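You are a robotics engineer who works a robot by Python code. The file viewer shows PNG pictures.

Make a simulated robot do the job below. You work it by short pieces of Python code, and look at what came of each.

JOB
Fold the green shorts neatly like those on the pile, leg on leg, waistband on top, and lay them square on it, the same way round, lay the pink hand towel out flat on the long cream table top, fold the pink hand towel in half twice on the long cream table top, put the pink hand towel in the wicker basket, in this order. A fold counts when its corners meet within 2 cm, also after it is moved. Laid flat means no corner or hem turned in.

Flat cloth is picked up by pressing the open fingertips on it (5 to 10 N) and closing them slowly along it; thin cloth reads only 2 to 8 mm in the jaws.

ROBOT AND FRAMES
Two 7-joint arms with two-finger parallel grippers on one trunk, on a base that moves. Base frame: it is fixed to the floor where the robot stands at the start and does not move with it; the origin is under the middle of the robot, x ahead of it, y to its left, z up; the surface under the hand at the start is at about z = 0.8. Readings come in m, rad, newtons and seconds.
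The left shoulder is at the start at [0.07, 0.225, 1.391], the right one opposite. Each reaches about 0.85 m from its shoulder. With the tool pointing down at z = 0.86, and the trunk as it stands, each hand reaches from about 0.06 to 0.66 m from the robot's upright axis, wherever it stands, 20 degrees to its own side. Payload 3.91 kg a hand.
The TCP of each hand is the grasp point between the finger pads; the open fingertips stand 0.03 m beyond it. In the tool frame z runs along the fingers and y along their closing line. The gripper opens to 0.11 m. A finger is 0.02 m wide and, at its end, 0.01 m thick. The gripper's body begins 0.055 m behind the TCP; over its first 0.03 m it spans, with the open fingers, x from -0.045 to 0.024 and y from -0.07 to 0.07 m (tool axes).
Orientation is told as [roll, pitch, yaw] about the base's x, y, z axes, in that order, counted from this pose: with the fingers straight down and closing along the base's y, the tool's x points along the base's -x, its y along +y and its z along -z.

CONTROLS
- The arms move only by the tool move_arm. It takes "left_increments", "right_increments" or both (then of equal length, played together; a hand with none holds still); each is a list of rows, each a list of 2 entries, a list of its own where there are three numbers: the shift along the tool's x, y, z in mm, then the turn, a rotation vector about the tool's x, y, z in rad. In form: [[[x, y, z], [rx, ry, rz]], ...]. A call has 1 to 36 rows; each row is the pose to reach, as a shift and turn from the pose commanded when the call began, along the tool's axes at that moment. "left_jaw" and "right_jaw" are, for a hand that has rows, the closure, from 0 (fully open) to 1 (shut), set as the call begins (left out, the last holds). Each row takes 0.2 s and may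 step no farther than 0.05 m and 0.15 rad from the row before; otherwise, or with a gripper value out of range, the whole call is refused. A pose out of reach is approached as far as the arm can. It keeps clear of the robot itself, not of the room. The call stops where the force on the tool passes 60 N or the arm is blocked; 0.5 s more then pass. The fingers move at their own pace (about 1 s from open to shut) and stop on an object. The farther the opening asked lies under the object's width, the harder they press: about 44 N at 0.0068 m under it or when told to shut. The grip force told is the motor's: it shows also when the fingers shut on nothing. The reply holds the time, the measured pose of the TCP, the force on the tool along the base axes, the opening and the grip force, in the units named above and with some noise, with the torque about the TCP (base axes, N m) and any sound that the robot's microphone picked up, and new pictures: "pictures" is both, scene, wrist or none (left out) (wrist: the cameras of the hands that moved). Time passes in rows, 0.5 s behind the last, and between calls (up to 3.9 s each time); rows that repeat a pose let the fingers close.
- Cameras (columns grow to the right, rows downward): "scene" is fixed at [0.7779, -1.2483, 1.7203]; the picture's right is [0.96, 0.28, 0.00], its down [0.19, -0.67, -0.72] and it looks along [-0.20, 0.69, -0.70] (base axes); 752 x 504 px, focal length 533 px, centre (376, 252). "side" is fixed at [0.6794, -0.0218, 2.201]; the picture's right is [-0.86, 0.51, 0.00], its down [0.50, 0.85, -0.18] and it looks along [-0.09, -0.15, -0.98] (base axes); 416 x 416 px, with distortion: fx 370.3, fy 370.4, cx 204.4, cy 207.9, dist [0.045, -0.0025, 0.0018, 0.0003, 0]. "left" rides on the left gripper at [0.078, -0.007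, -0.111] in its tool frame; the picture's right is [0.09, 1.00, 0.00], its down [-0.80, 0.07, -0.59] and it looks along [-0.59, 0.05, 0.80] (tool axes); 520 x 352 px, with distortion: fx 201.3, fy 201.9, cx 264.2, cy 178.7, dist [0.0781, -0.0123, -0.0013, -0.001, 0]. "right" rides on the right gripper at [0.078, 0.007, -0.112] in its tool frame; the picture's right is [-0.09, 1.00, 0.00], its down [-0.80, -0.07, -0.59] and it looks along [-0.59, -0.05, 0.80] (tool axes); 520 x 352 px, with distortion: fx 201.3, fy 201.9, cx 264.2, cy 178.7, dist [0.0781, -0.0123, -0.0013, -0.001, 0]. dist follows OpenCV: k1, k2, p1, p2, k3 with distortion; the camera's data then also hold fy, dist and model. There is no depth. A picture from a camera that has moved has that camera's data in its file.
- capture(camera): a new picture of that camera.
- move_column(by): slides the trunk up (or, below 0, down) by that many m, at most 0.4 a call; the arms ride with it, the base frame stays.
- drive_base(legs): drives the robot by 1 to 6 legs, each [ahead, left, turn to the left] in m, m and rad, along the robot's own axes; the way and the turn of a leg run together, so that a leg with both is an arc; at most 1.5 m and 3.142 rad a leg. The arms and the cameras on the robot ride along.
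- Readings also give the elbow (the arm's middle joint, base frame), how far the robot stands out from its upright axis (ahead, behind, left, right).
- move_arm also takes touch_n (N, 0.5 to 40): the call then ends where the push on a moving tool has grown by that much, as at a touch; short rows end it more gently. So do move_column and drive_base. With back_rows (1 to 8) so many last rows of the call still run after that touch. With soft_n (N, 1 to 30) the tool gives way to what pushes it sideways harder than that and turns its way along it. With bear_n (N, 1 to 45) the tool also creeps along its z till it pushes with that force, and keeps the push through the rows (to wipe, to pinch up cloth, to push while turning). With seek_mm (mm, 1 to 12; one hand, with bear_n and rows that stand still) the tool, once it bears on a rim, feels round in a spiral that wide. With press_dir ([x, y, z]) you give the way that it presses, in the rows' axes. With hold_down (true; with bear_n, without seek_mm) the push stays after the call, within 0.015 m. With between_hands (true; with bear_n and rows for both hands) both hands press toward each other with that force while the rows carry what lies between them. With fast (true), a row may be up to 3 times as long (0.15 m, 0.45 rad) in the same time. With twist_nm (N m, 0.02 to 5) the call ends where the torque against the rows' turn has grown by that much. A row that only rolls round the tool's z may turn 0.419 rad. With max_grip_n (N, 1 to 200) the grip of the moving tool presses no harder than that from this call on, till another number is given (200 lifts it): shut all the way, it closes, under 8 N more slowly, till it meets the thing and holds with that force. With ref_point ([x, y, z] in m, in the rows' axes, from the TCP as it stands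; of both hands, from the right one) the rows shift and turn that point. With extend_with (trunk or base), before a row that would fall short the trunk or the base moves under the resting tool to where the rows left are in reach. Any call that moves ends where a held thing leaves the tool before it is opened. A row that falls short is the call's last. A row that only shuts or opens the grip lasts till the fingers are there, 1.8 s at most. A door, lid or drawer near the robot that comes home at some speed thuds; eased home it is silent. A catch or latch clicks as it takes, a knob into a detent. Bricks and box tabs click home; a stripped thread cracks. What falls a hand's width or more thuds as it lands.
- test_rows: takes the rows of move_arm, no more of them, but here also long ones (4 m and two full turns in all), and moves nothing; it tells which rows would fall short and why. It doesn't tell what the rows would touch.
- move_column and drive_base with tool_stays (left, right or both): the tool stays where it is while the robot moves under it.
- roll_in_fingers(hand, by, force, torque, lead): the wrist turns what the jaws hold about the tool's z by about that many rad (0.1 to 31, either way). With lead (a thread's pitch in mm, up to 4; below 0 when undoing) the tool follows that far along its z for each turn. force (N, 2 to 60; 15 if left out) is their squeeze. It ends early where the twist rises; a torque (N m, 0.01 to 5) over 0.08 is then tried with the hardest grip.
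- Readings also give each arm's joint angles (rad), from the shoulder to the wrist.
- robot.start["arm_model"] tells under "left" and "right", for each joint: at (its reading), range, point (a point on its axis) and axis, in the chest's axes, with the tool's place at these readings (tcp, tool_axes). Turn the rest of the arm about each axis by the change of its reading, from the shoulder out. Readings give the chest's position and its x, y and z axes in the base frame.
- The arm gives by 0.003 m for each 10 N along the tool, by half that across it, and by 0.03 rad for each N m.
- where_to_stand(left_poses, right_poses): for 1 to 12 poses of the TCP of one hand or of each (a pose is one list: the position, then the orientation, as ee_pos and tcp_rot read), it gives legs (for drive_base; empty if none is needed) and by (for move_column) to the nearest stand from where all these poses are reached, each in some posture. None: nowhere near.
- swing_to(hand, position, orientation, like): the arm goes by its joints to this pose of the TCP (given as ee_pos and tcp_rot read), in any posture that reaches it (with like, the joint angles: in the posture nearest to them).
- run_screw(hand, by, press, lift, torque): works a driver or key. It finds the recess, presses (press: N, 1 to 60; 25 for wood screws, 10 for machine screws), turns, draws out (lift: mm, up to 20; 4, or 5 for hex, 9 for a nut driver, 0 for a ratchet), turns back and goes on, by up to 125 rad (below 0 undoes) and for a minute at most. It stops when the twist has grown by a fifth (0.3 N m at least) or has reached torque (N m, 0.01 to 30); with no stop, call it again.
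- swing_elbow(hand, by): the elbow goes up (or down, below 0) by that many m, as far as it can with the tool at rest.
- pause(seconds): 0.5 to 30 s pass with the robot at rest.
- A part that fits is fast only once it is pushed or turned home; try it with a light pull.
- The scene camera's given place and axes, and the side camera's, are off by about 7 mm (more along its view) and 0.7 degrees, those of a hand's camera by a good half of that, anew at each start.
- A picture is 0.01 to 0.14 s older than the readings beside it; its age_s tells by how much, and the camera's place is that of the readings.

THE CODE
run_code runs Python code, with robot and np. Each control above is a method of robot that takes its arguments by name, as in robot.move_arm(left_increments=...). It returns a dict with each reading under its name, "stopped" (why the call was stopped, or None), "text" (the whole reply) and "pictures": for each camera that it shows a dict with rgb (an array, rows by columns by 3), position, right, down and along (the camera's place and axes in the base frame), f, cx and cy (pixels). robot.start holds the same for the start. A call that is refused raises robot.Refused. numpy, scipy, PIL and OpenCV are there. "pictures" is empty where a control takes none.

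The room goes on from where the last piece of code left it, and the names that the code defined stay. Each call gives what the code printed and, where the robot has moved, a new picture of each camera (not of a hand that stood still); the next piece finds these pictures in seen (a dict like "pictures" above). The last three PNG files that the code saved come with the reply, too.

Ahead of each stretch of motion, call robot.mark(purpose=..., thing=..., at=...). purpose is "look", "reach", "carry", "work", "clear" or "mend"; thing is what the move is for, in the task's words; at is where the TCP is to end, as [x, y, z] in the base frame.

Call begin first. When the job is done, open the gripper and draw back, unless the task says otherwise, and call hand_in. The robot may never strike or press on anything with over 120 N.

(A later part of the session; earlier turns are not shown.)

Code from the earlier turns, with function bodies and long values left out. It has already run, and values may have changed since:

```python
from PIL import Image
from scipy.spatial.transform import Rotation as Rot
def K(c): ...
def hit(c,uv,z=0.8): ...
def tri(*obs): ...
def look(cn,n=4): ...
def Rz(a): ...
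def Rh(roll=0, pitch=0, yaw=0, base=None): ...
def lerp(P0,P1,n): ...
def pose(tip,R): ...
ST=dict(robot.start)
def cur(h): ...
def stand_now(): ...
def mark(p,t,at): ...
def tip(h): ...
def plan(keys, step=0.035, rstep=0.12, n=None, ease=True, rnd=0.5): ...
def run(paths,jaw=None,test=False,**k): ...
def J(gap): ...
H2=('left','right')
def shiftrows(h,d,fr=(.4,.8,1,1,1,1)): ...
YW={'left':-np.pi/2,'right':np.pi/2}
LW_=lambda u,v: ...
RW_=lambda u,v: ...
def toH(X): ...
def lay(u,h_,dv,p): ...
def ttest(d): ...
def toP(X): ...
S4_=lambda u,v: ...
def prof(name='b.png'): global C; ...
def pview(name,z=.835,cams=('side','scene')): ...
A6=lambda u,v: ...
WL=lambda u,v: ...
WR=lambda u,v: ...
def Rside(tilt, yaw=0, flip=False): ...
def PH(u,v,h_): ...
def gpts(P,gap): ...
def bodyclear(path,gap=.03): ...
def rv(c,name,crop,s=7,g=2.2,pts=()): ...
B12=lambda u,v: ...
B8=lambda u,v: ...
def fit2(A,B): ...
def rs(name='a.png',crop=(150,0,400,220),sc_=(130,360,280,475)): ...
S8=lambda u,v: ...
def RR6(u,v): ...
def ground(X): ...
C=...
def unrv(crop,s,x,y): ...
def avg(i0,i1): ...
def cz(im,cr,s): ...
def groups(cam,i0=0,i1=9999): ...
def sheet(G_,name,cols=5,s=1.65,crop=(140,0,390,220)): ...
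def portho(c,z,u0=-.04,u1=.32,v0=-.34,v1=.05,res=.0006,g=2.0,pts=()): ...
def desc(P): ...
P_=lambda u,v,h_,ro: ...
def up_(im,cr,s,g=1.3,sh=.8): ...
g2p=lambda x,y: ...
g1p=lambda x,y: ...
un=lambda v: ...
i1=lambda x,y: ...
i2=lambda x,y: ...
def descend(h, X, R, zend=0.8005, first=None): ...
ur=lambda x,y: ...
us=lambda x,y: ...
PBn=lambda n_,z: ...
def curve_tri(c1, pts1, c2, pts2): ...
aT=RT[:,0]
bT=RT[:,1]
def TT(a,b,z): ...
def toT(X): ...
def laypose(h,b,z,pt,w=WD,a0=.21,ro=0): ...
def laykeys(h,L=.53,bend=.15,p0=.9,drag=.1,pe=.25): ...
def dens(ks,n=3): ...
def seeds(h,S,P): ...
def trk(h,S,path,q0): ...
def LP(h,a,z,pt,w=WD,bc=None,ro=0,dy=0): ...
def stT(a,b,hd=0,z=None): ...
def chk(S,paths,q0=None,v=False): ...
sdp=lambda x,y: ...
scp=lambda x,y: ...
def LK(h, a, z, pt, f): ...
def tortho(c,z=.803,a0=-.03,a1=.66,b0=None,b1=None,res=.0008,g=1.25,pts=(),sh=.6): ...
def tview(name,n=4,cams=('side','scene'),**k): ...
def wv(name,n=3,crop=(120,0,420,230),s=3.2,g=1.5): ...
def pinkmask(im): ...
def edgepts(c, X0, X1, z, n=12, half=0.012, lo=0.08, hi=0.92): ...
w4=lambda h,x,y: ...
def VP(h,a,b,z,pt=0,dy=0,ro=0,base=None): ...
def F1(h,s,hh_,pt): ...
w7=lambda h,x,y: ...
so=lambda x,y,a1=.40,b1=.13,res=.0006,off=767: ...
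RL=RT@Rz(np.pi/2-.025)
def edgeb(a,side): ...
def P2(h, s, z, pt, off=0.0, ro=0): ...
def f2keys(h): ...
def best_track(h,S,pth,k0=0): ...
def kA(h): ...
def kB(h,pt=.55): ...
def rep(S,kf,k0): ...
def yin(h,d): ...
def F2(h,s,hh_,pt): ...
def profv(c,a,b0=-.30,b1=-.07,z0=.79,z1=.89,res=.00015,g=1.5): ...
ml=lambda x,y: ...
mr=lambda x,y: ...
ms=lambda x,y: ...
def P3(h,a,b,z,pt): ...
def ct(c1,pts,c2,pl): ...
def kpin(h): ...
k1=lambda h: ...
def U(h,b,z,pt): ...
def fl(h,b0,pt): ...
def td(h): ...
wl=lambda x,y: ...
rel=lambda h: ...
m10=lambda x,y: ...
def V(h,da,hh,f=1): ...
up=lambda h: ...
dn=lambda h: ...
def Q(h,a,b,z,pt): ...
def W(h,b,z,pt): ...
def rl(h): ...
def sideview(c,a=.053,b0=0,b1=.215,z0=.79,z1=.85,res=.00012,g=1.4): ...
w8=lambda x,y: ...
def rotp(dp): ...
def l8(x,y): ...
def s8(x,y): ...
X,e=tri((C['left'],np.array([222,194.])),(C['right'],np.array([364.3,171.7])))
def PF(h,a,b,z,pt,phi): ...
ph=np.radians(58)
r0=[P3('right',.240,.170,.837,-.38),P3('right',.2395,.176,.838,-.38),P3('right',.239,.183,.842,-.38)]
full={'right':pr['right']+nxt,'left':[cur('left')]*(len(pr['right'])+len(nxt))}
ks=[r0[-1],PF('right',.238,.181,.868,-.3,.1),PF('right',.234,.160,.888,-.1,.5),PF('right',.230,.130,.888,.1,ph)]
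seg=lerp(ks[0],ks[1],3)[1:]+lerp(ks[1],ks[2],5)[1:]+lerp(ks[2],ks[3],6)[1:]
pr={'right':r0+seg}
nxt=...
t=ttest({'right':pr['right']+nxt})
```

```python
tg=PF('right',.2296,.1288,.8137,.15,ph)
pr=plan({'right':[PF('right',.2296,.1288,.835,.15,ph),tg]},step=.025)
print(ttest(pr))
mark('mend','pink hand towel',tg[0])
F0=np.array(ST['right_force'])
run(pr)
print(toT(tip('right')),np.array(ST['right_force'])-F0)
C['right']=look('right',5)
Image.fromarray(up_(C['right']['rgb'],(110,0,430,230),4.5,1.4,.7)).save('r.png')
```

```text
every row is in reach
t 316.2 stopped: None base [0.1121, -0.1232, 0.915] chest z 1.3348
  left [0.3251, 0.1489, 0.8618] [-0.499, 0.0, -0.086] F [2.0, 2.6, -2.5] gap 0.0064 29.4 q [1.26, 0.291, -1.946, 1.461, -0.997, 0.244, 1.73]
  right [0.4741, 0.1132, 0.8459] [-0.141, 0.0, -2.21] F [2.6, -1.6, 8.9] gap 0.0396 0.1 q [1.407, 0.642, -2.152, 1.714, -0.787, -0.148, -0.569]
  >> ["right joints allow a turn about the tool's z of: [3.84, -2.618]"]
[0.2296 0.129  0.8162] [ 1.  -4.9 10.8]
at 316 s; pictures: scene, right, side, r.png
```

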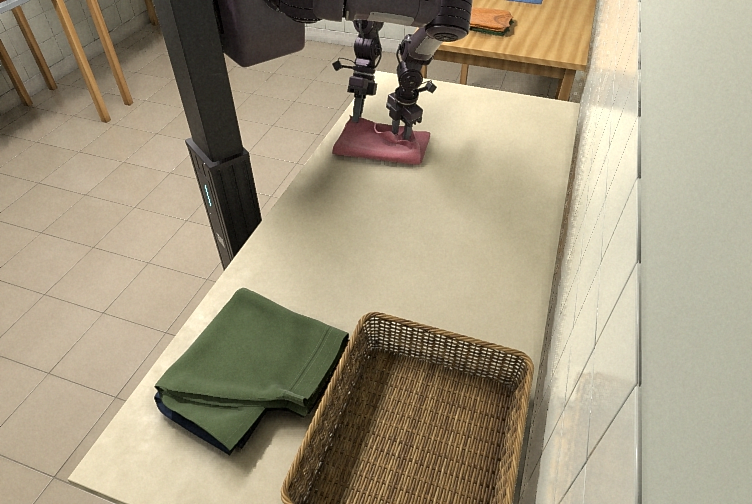

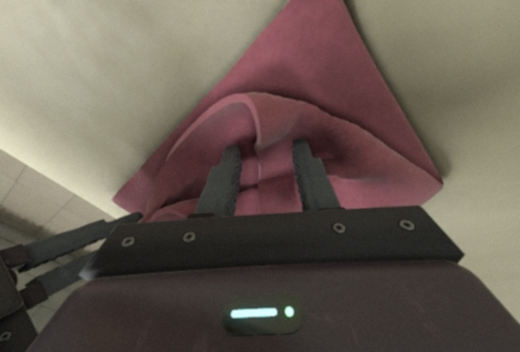

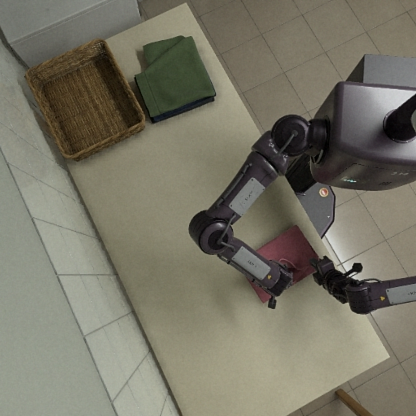

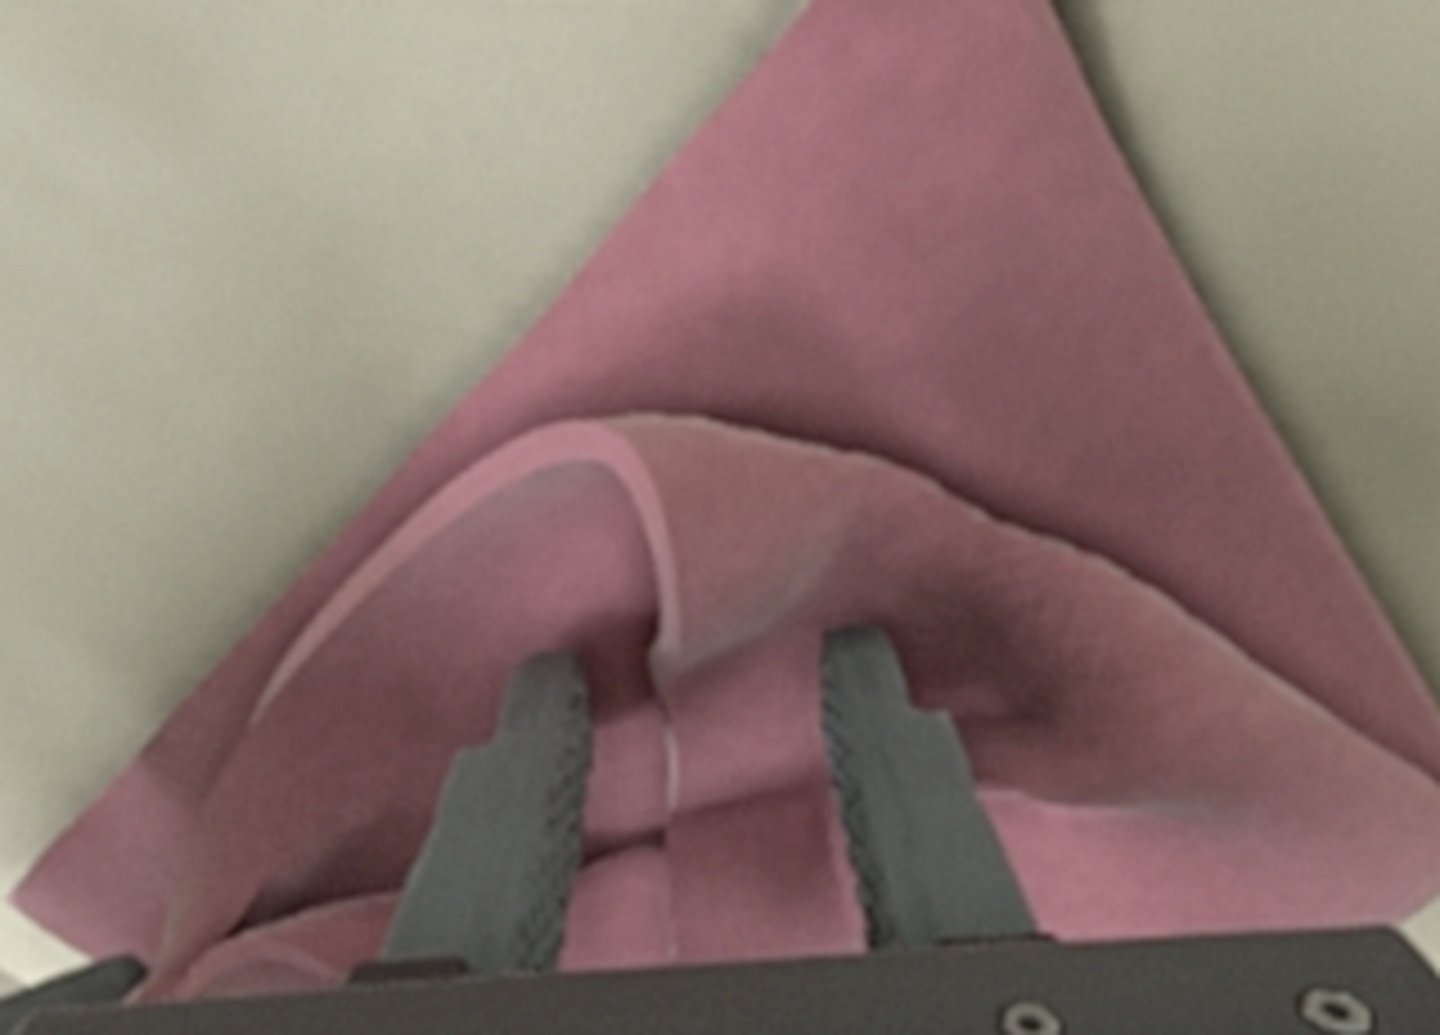

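```python
n_=.85*aT-.53*bT
pr={'right':shiftrows('right',yin('right',n_)*.018,fr=(.6,1,1,1,1))}
mark('mend','pink hand towel',pr['right'][-1][0])
run(pr,jaw={'right':1})
print(toT(tip('right')),np.array(ST['right_force'])-F0)
C['right']=look('right',5)
Image.fromarray(up_(C['right']['rgb'],(110,0,430,230),4.5,1.4,.7)).save('r.png')
```

```text
t 317.3 stopped: None base [0.1121, -0.1232, 0.915] chest z 1.3346
  left [0.3251, 0.1491, 0.862] [-0.499, 0.0, -0.086] F [3.2, 2.4, -2.9] gap 0.0064 29.0 q [1.26, 0.291, -1.944, 1.461, -0.998, 0.244, 1.73]
  right [0.4885, 0.1033, 0.843] [-0.154, 0.0, -2.209] F [1.0, 1.3, 8.4] gap 0.0029 43.6 q [1.407, 0.691, -2.164, 1.716, -0.763, -0.134, -0.62]
  >> ["right joints allow a turn about the tool's z of: [4.014, -2.618]"]
[0.2443 0.1202 0.8134] [-0.6 -2.  10.3]
at 317 s; pictures: scene, right, side, r.png
```

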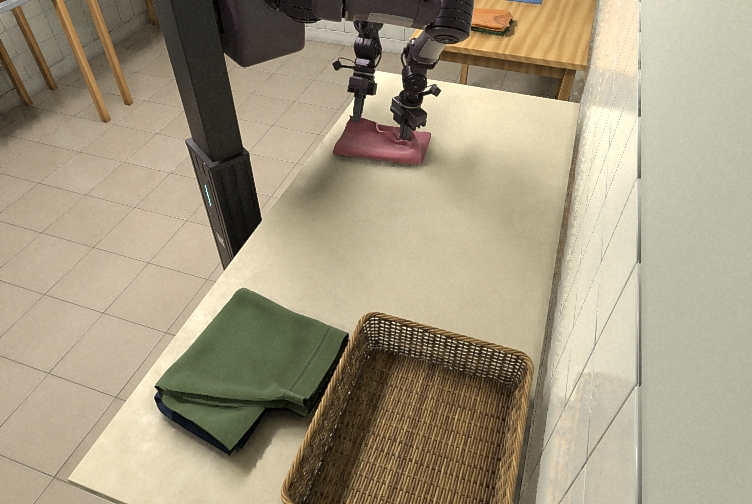

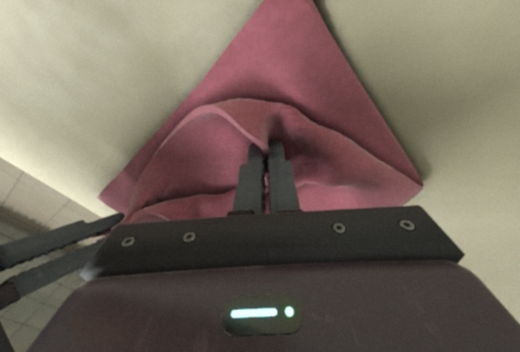

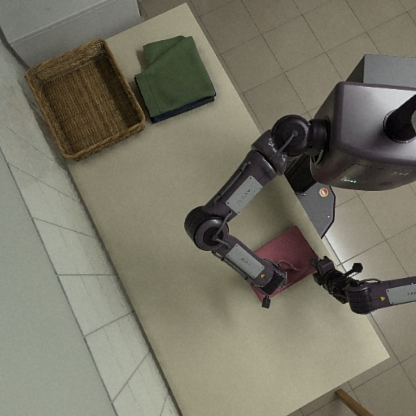

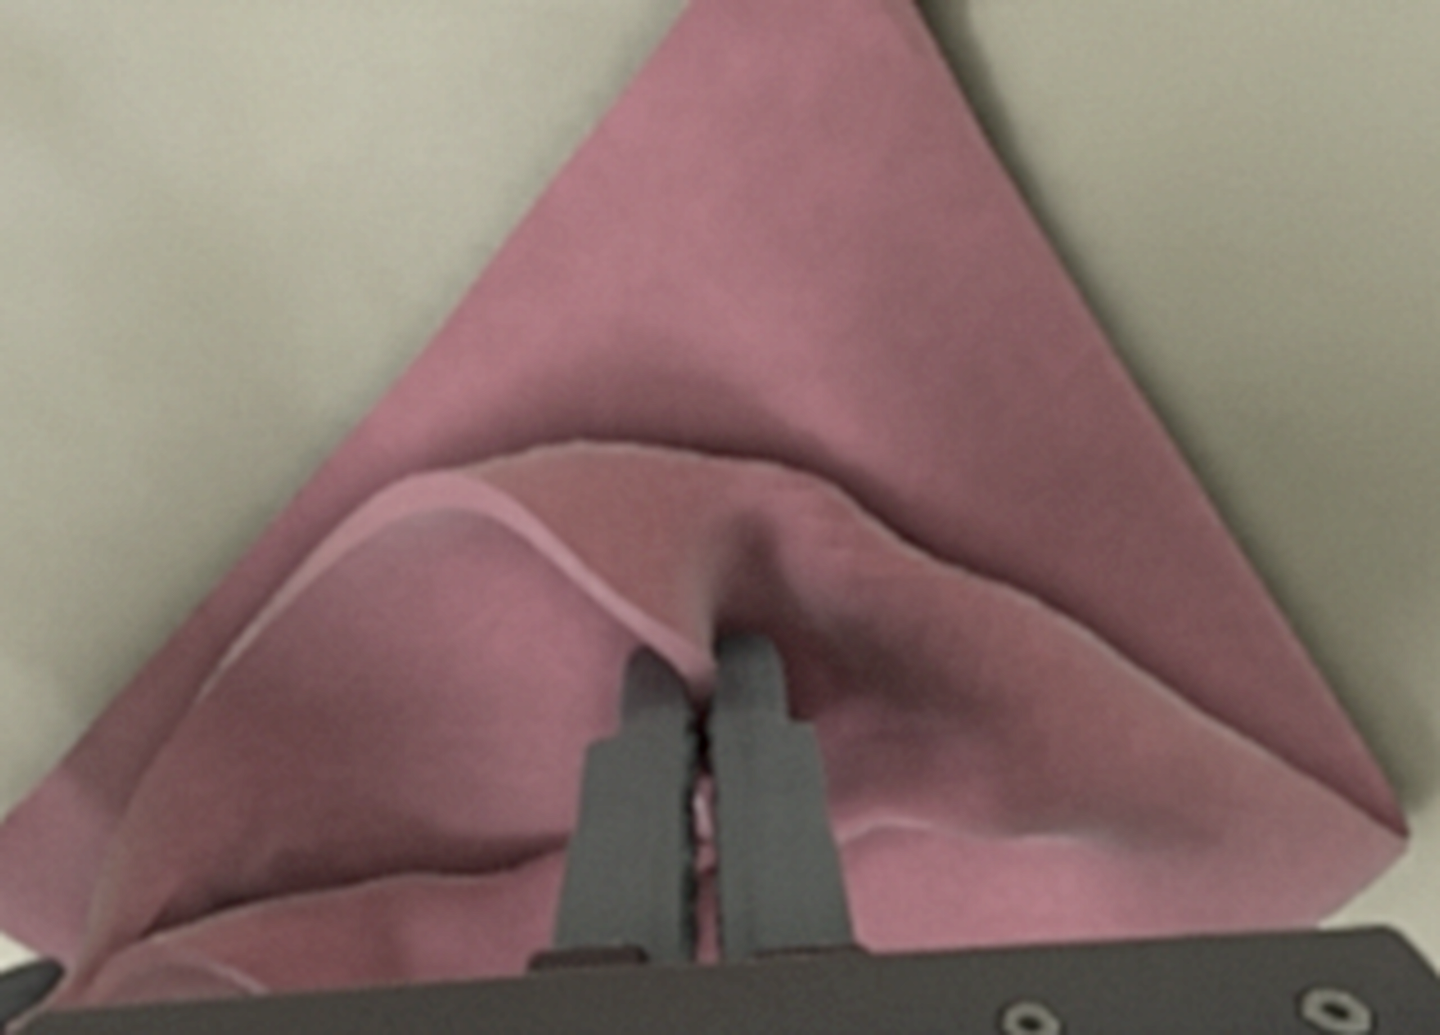

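```python
ks=[PF('right',.250,.123,.852,.12,ph),PF('right',.276,.146,.866,.05,1.2),PF('right',.297,.163,.845,0,1.4)]
pr=plan({'right':ks},step=.022)
print(ttest(pr))
mark('mend','pink hand towel',ks[-1][0])
run(pr)
print(toT(tip('right')),np.array(ST['right_force'])-F0)
for cn in ['left','right','scene']: C[cn]=look(cn,5)
Image.fromarray(up_(C['right']['rgb'],(60,0,400,230),4.3,1.4,.7)).save('r.png')
Image.fromarray(up_(C['scene']['rgb'],(320,80,450,175),8,1.3,.6)).save('s.png')
Image.fromarray(tortho(C['left'],z=.808,a0=.02,a1=.2,b0=-.04,b1=.20,res=.00025,g=1.4)).save('t.png')
```

```text
every row is in reach
t 319.3 stopped: None base [0.1121, -0.1232, 0.915] chest z 1.3357
  left [0.3261, 0.1496, 0.8621] [-0.499, -0.002, -0.086] F [5.2, 1.6, -2.3] gap 0.0064 28.8 q [1.258, 0.291, -1.944, 1.461, -0.995, 0.241, 1.73]
  right [0.5394, 0.1444, 0.8718] [0.005, -0.002, -1.822] F [-2.4, 1.3, 0.4] gap 0.0027 44.4 q [1.501, 0.543, -2.159, 1.541, -0.948, -0.047, -0.969]
  >> ["right joints allow a turn about the tool's z of: [4.363, -2.269]"]
[0.2967 0.1615 0.8418] [-4.  -2.   2.3]
at 319 s; pictures: scene, right, side, r.png, s.png, t.png
```

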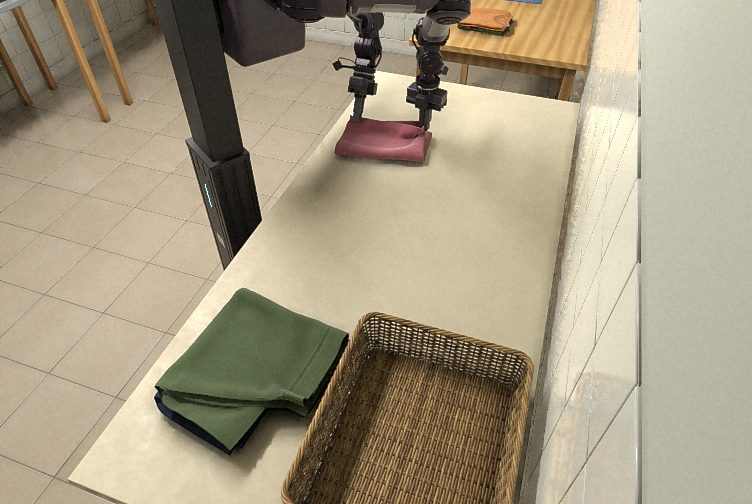

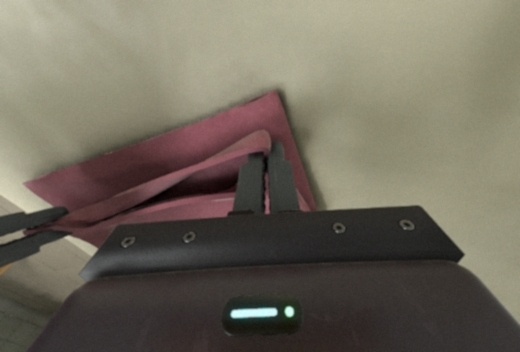

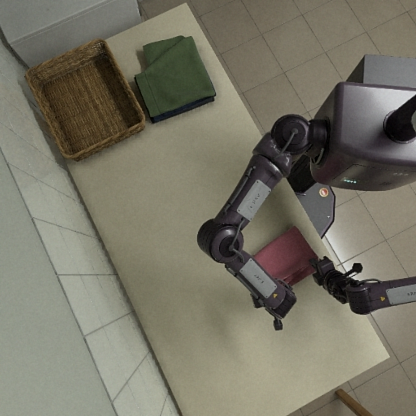

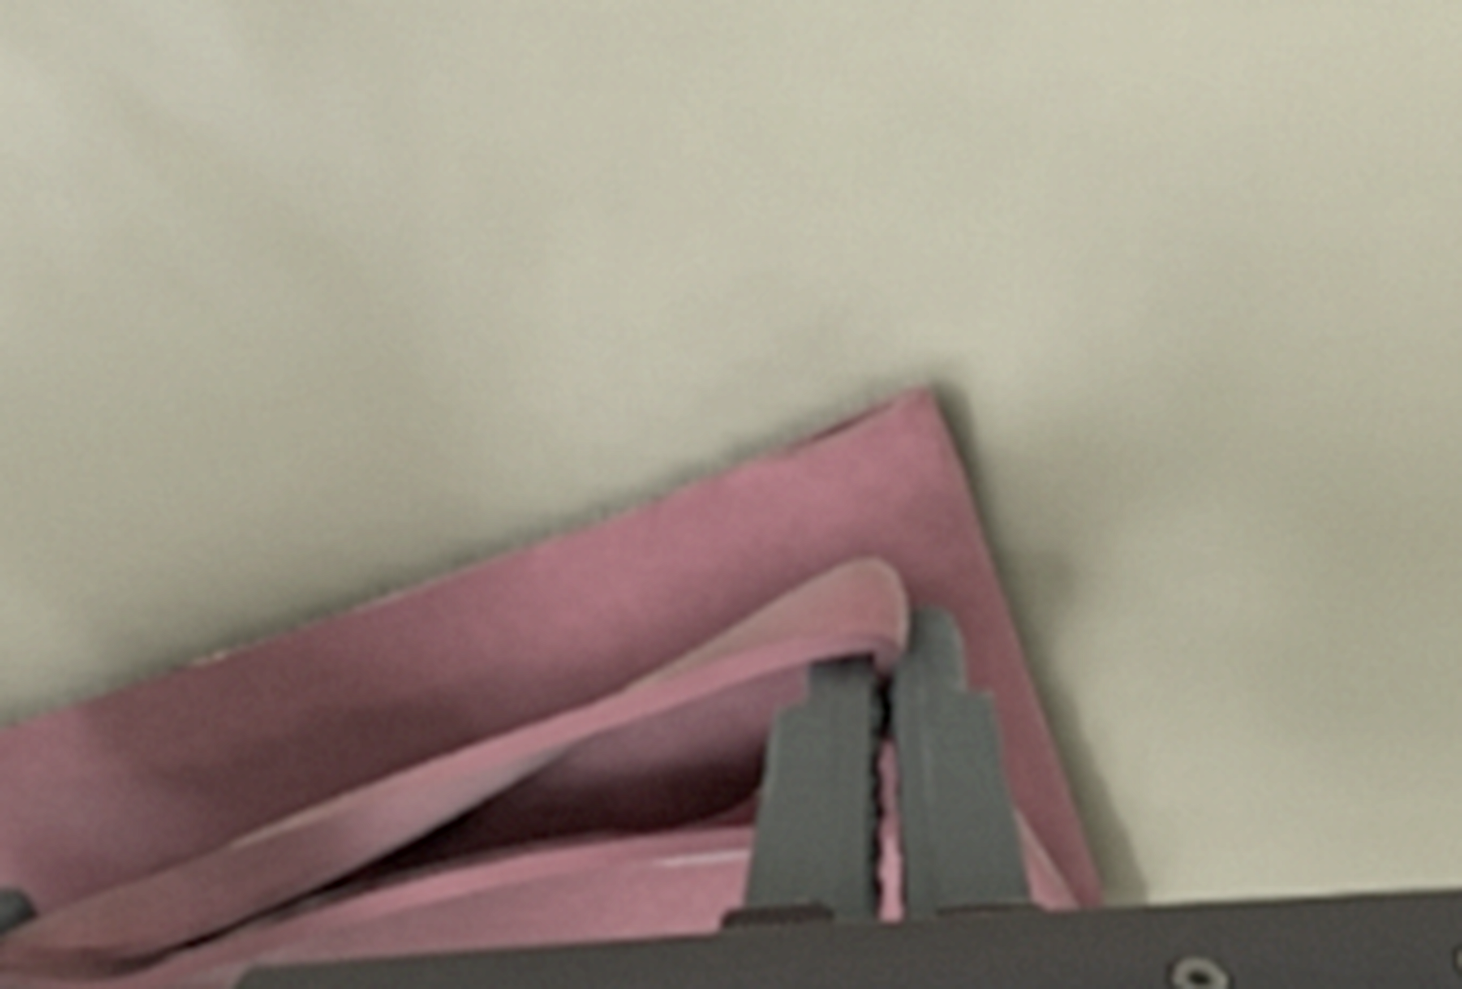

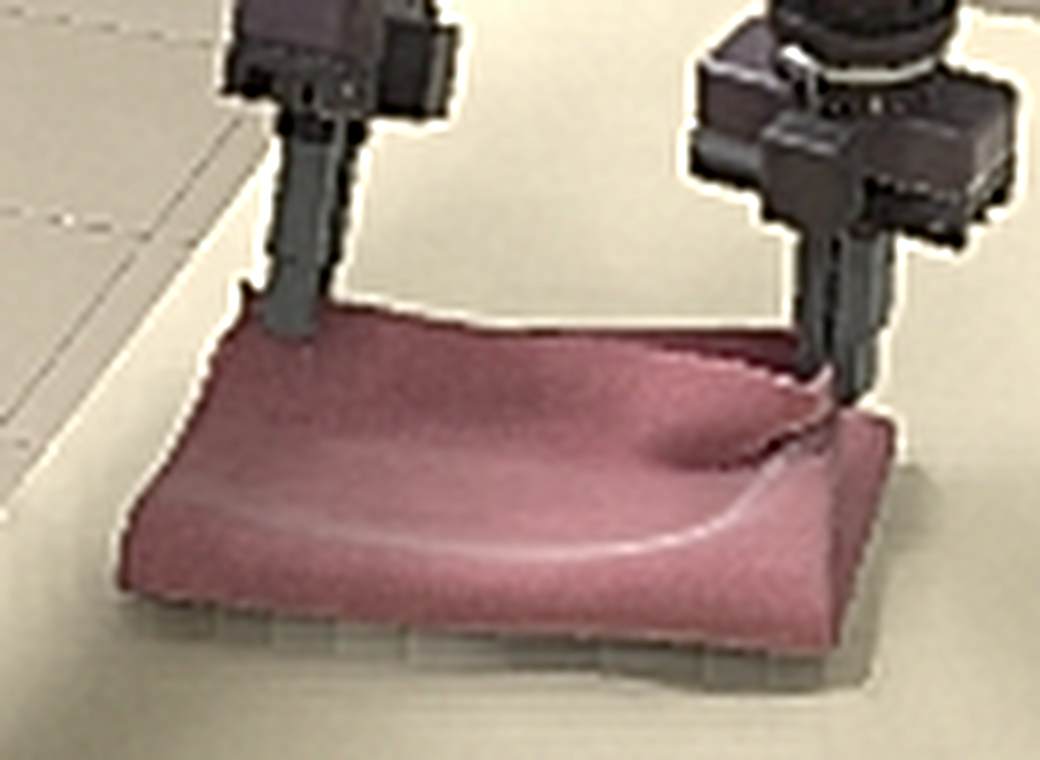

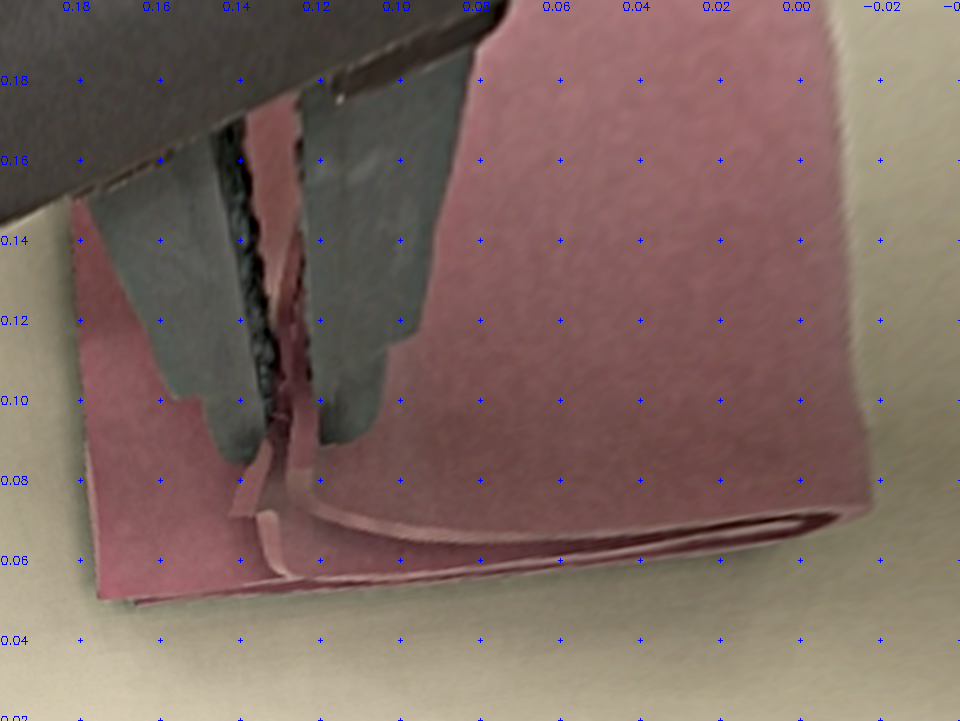

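```python
print(np.round(toT(hit(C['right'],np.array([276.,90.]),.812)),4))
tview('t.png',6,a0=-.03,a1=.40,b0=-.05,b1=.30,res=.0006,z=.812)
Image.fromarray(tortho(C['right'],z=.812,a0=.03,a1=.35,b0=.04,b1=.24,res=.0003,g=1.4)).save('t2.png')
```

```text
[0.3161 0.1958 0.812 ]
at 319 s; pictures: t.png, t2.png
```

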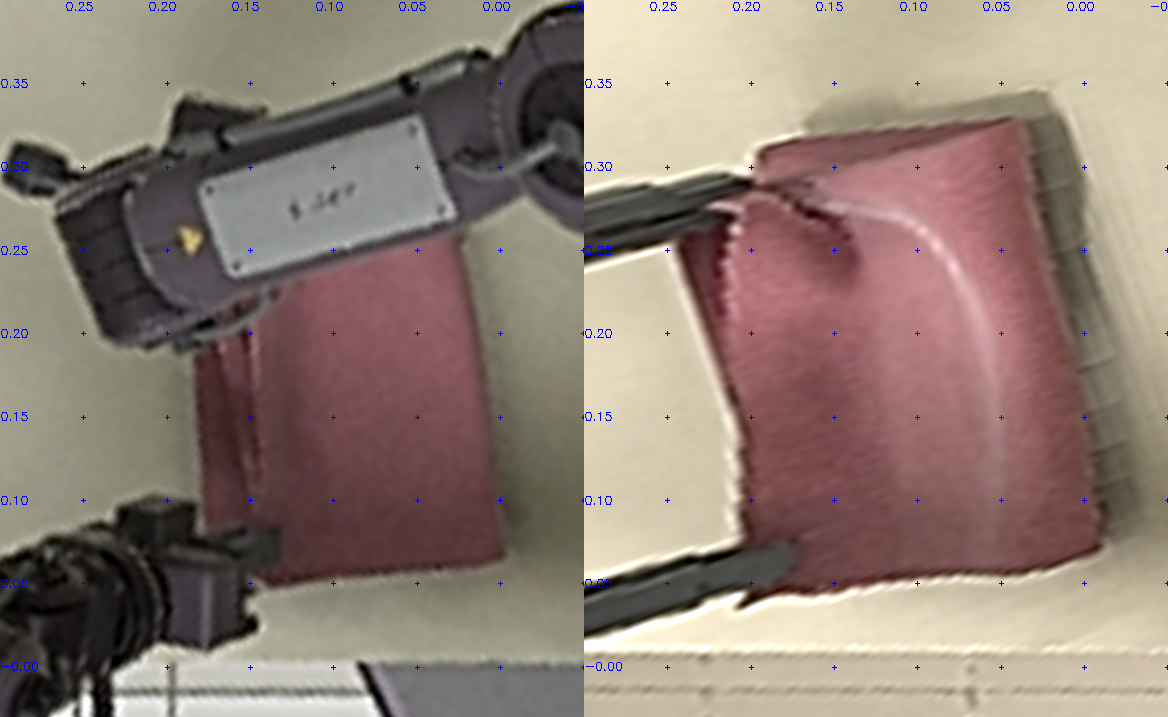

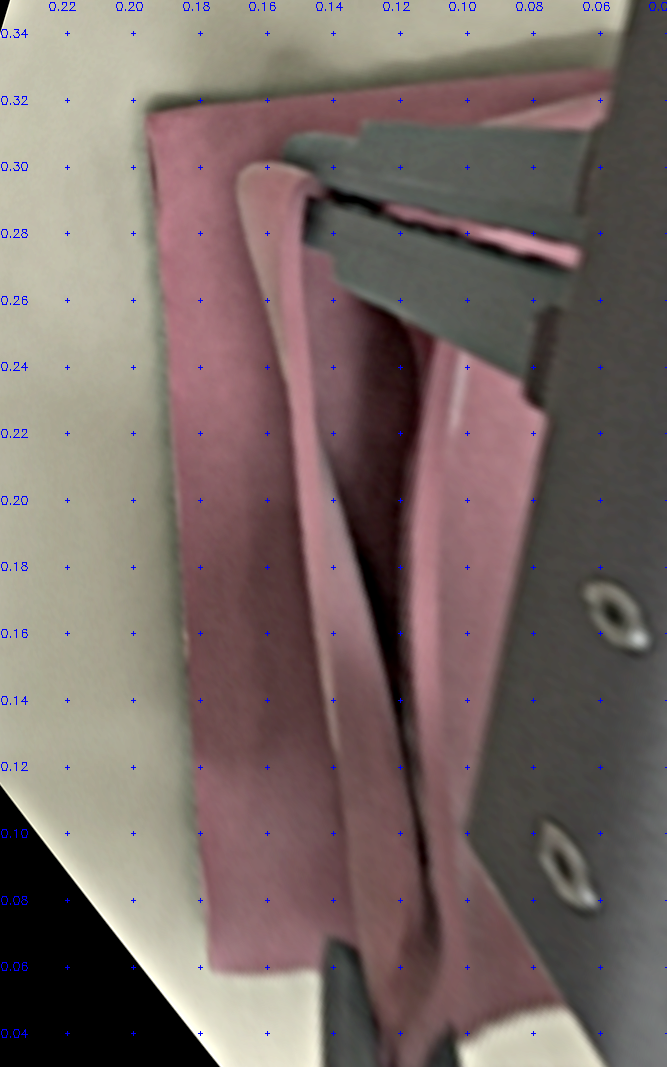

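```python
def RA(h,a,b,z,al,phi,pt=0):
    R=Rot.from_rotvec(aT*al).as_matrix()@Rh(0,pt,YW[h],Rz(phi)@RL);return pose(TT(a,b,z),R)
for al in(-.55,-.45,-.35):
    k1=RA('right',.302,.167,.831,al,1.5)
    p1=plan({'right':[k1]},step=.02,rstep=.14)
    p2=plan({'right':[k1,RA('right',.304,.20,.86,al*.8,1.5),RA('right',.306,.21,.89,al*.4,1.5)]},step=.02,rstep=.14)
    print(al,len(p1['right']),ttest(p2))
```

```text
-0.55 6 right hand would fall short: row 6 (row 6: joint 3, 5 at its end (1 is at the shoulder); short by 0.008 m and 0.0 rad; another posture of the arm reaches the last pose; with extend_with the robot looks for a place from which the rows are in reach)
-0.45 6 every row is in reach
-0.35 5 every row is in reach
at 319 s; pictures: scene, side
```

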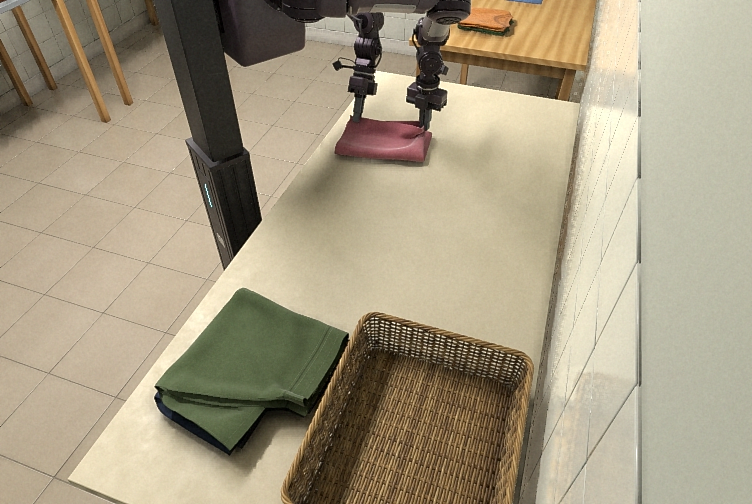

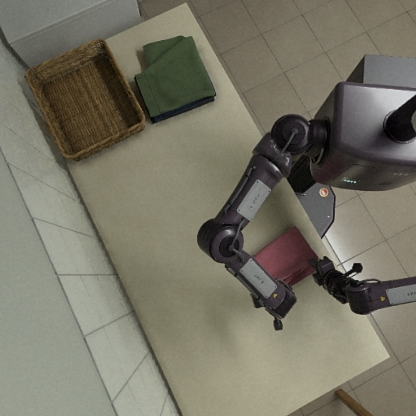

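```python
k1=RA('right',.302,.166,.832,-.43,1.5);l1=P3('left',.0825,.144,.830,-.5)
p1=plan({'right':[k1],'left':[l1]},step=.02,rstep=.14)
t=ttest(p1);print(t)
mark('mend','pink hand towel',k1[0])
run(p1)
for h in H2: print(h,np.round(toT(tip(h)),4),ST[h+'_finger_gap'],ST[h+'_force'])
for cn in ['left','right','scene']: C[cn]=look(cn,5)
Image.fromarray(up_(C['right']['rgb'],(60,0,400,230),4.3,1.4,.7)).save('r.png')
Image.fromarray(up_(C['scene']['rgb'],(320,80,450,175),8,1.3,.6)).save('s.png')
Image.fromarray(tortho(C['left'],z=.808,a0=.02,a1=.2,b0=-.04,b1=.20,res=.00025,g=1.4)).save('t.png')
```

```text
every row is in reach
t 321.0 stopped: None base [0.1121, -0.1232, 0.915] chest z 1.3357
  left [0.3262, 0.1533, 0.857] [-0.499, -0.002, -0.073] F [6.8, 2.8, -1.7] gap 0.0064 29.5 q [1.25, 0.29, -1.948, 1.443, -0.988, 0.243, 1.724]
  right [0.5444, 0.163, 0.8594] [0.04, -0.428, -1.733] F [-2.2, -1.9, -0.6] gap 0.0027 43.9 q [1.386, 0.04, -2.314, 0.817, -1.306, 0.456, -1.269]
  >> ["left joints allow a turn about the tool's z of: [5.061, -1.571]", "right joints allow a turn about the tool's z of: [4.363, -1.92]"]
left [0.083  0.1439 0.8307] 0.0064 [6.8, 2.8, -1.7]
right [0.3004 0.1679 0.8321] 0.0027 [-2.2, -1.9, -0.6]
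at 321 s; pictures: scene, right, left, side, r.png, s.png, t.png
```

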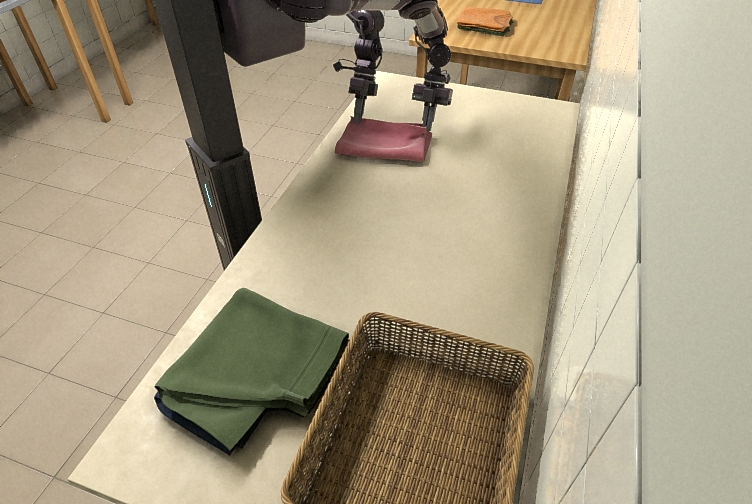

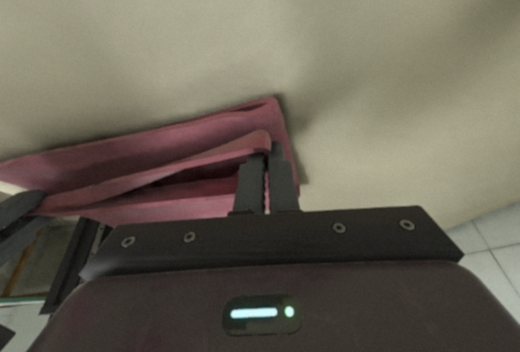

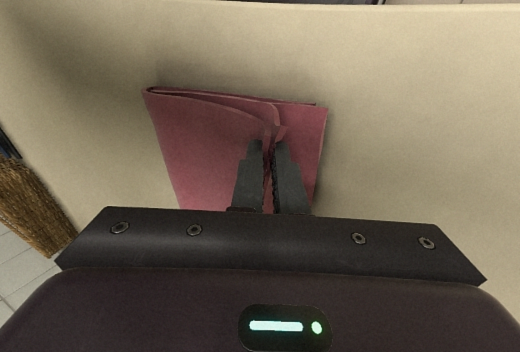

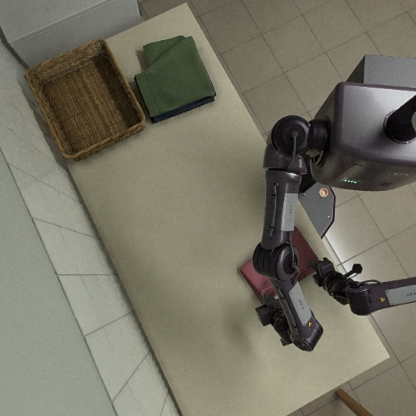

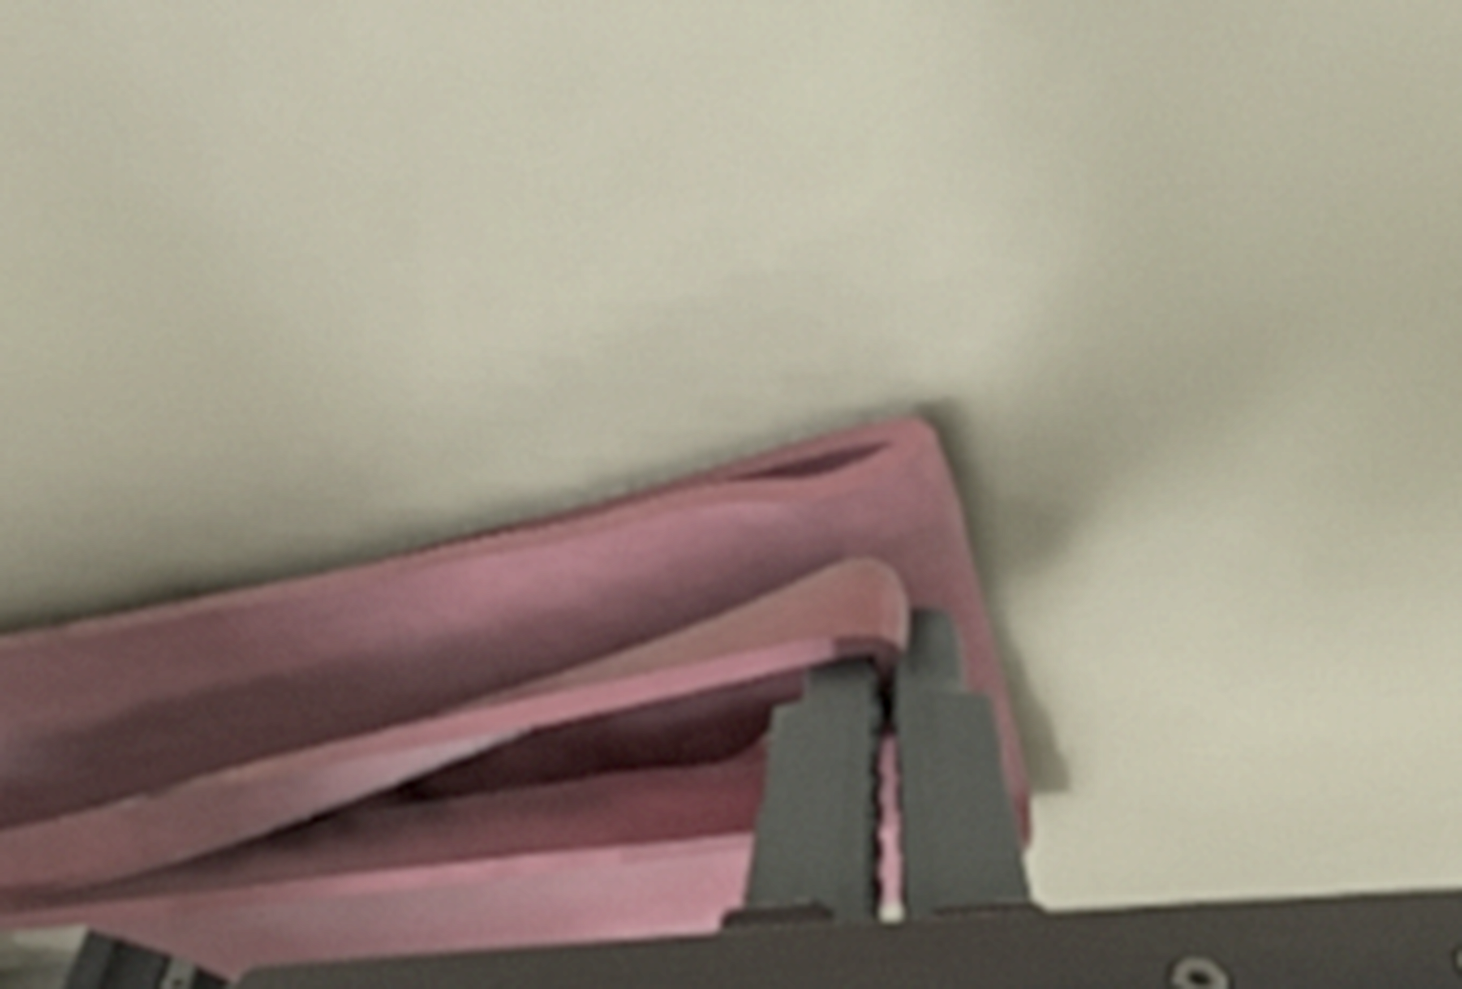

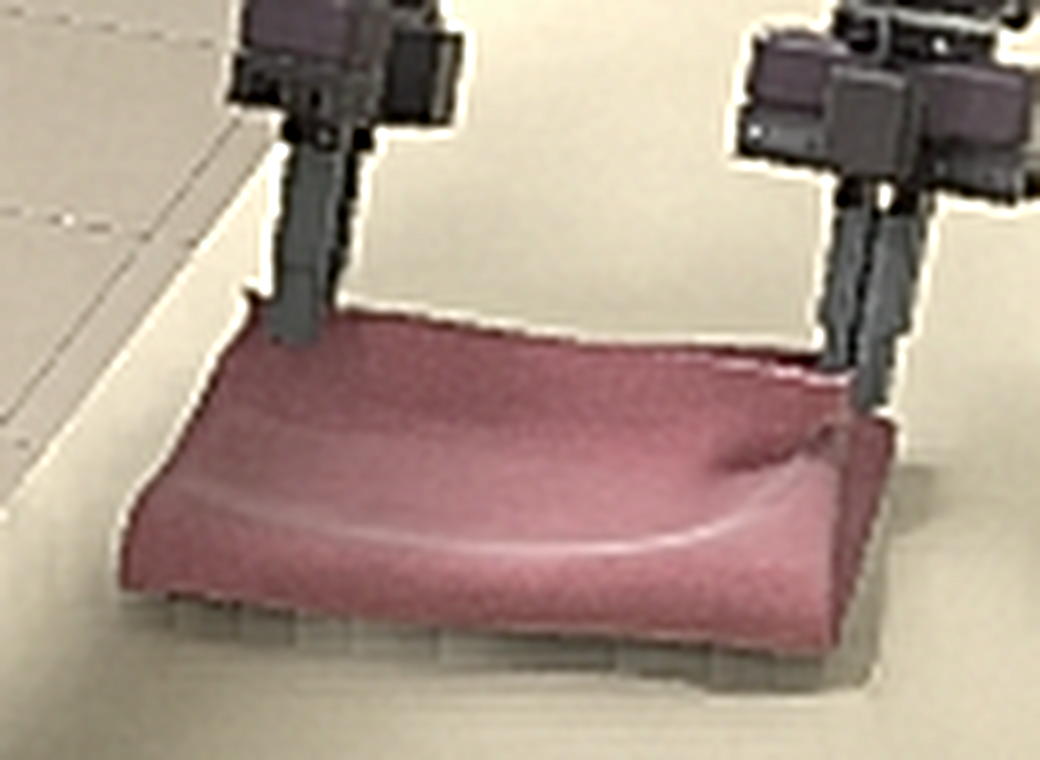

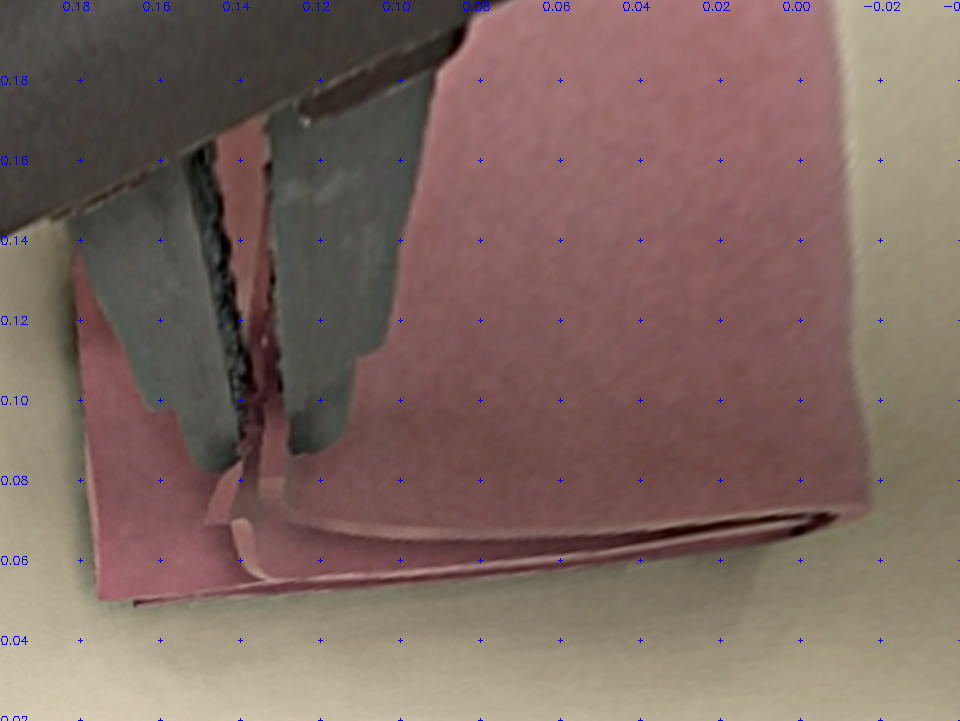

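```python
kR=[RA('right',.302,.185,.843,-.40,1.5),RA('right',.303,.205,.868,-.28,1.5),RA('right',.305,.205,.895,-.1,1.5)]
kL=[P3('left',.083,.158,.843,-.45),P3('left',.084,.168,.862,-.25),P3('left',.087,.160,.872,.05)]
p2=plan({'right':kR,'left':kL},step=.025,rstep=.14)
for h in H2: p2[h]=[cur(h)]*2+p2[h]
t=ttest(p2);print(len(p2['left']),t)
if t.startswith('every'):
    mark('clear','pink hand towel',kL[-1][0])
    run(p2,jaw={'left':J(.045),'right':J(.035)})
    for cn in ['left','right','scene']: C[cn]=look(cn,6)
    Image.fromarray(up_(C['left']['rgb'],(110,30,380,200),6,1.4,.7)).save('l.png')
    Image.fromarray(up_(C['scene']['rgb'],(320,80,450,175),8,1.3,.6)).save('s.png')
    Image.fromarray(tortho(C['left'],z=.812,a0=.02,a1=.2,b0=-.04,b1=.22,res=.00025,g=1.4)).save('t.png')
```

```text
9 every row is in reach
t 324.9 stopped: None base [0.1121, -0.1232, 0.915] chest z 1.3357
  left [0.3294, 0.153, 0.9015] [0.045, 0.009, -0.087] F [0.6, 0.4, -0.7] gap 0.0445 0.0 q [1.4, 0.143, -1.97, 1.73, -1.208, -0.272, 2.147]
  right [0.5526, 0.1893, 0.9256] [0.016, -0.099, -1.724] F [1.5, 0.8, -3.1] gap 0.0347 0.0 q [1.592, 0.389, -2.121, 1.351, -1.136, 0.161, -1.091]
  >> ["left joints allow a turn about the tool's z of: [5.585, -0.873]", "right joints allow a turn about the tool's z of: [4.189, -2.094]"]
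at 325 s; pictures: scene, right, left, side, l.png, s.png, t.png
```

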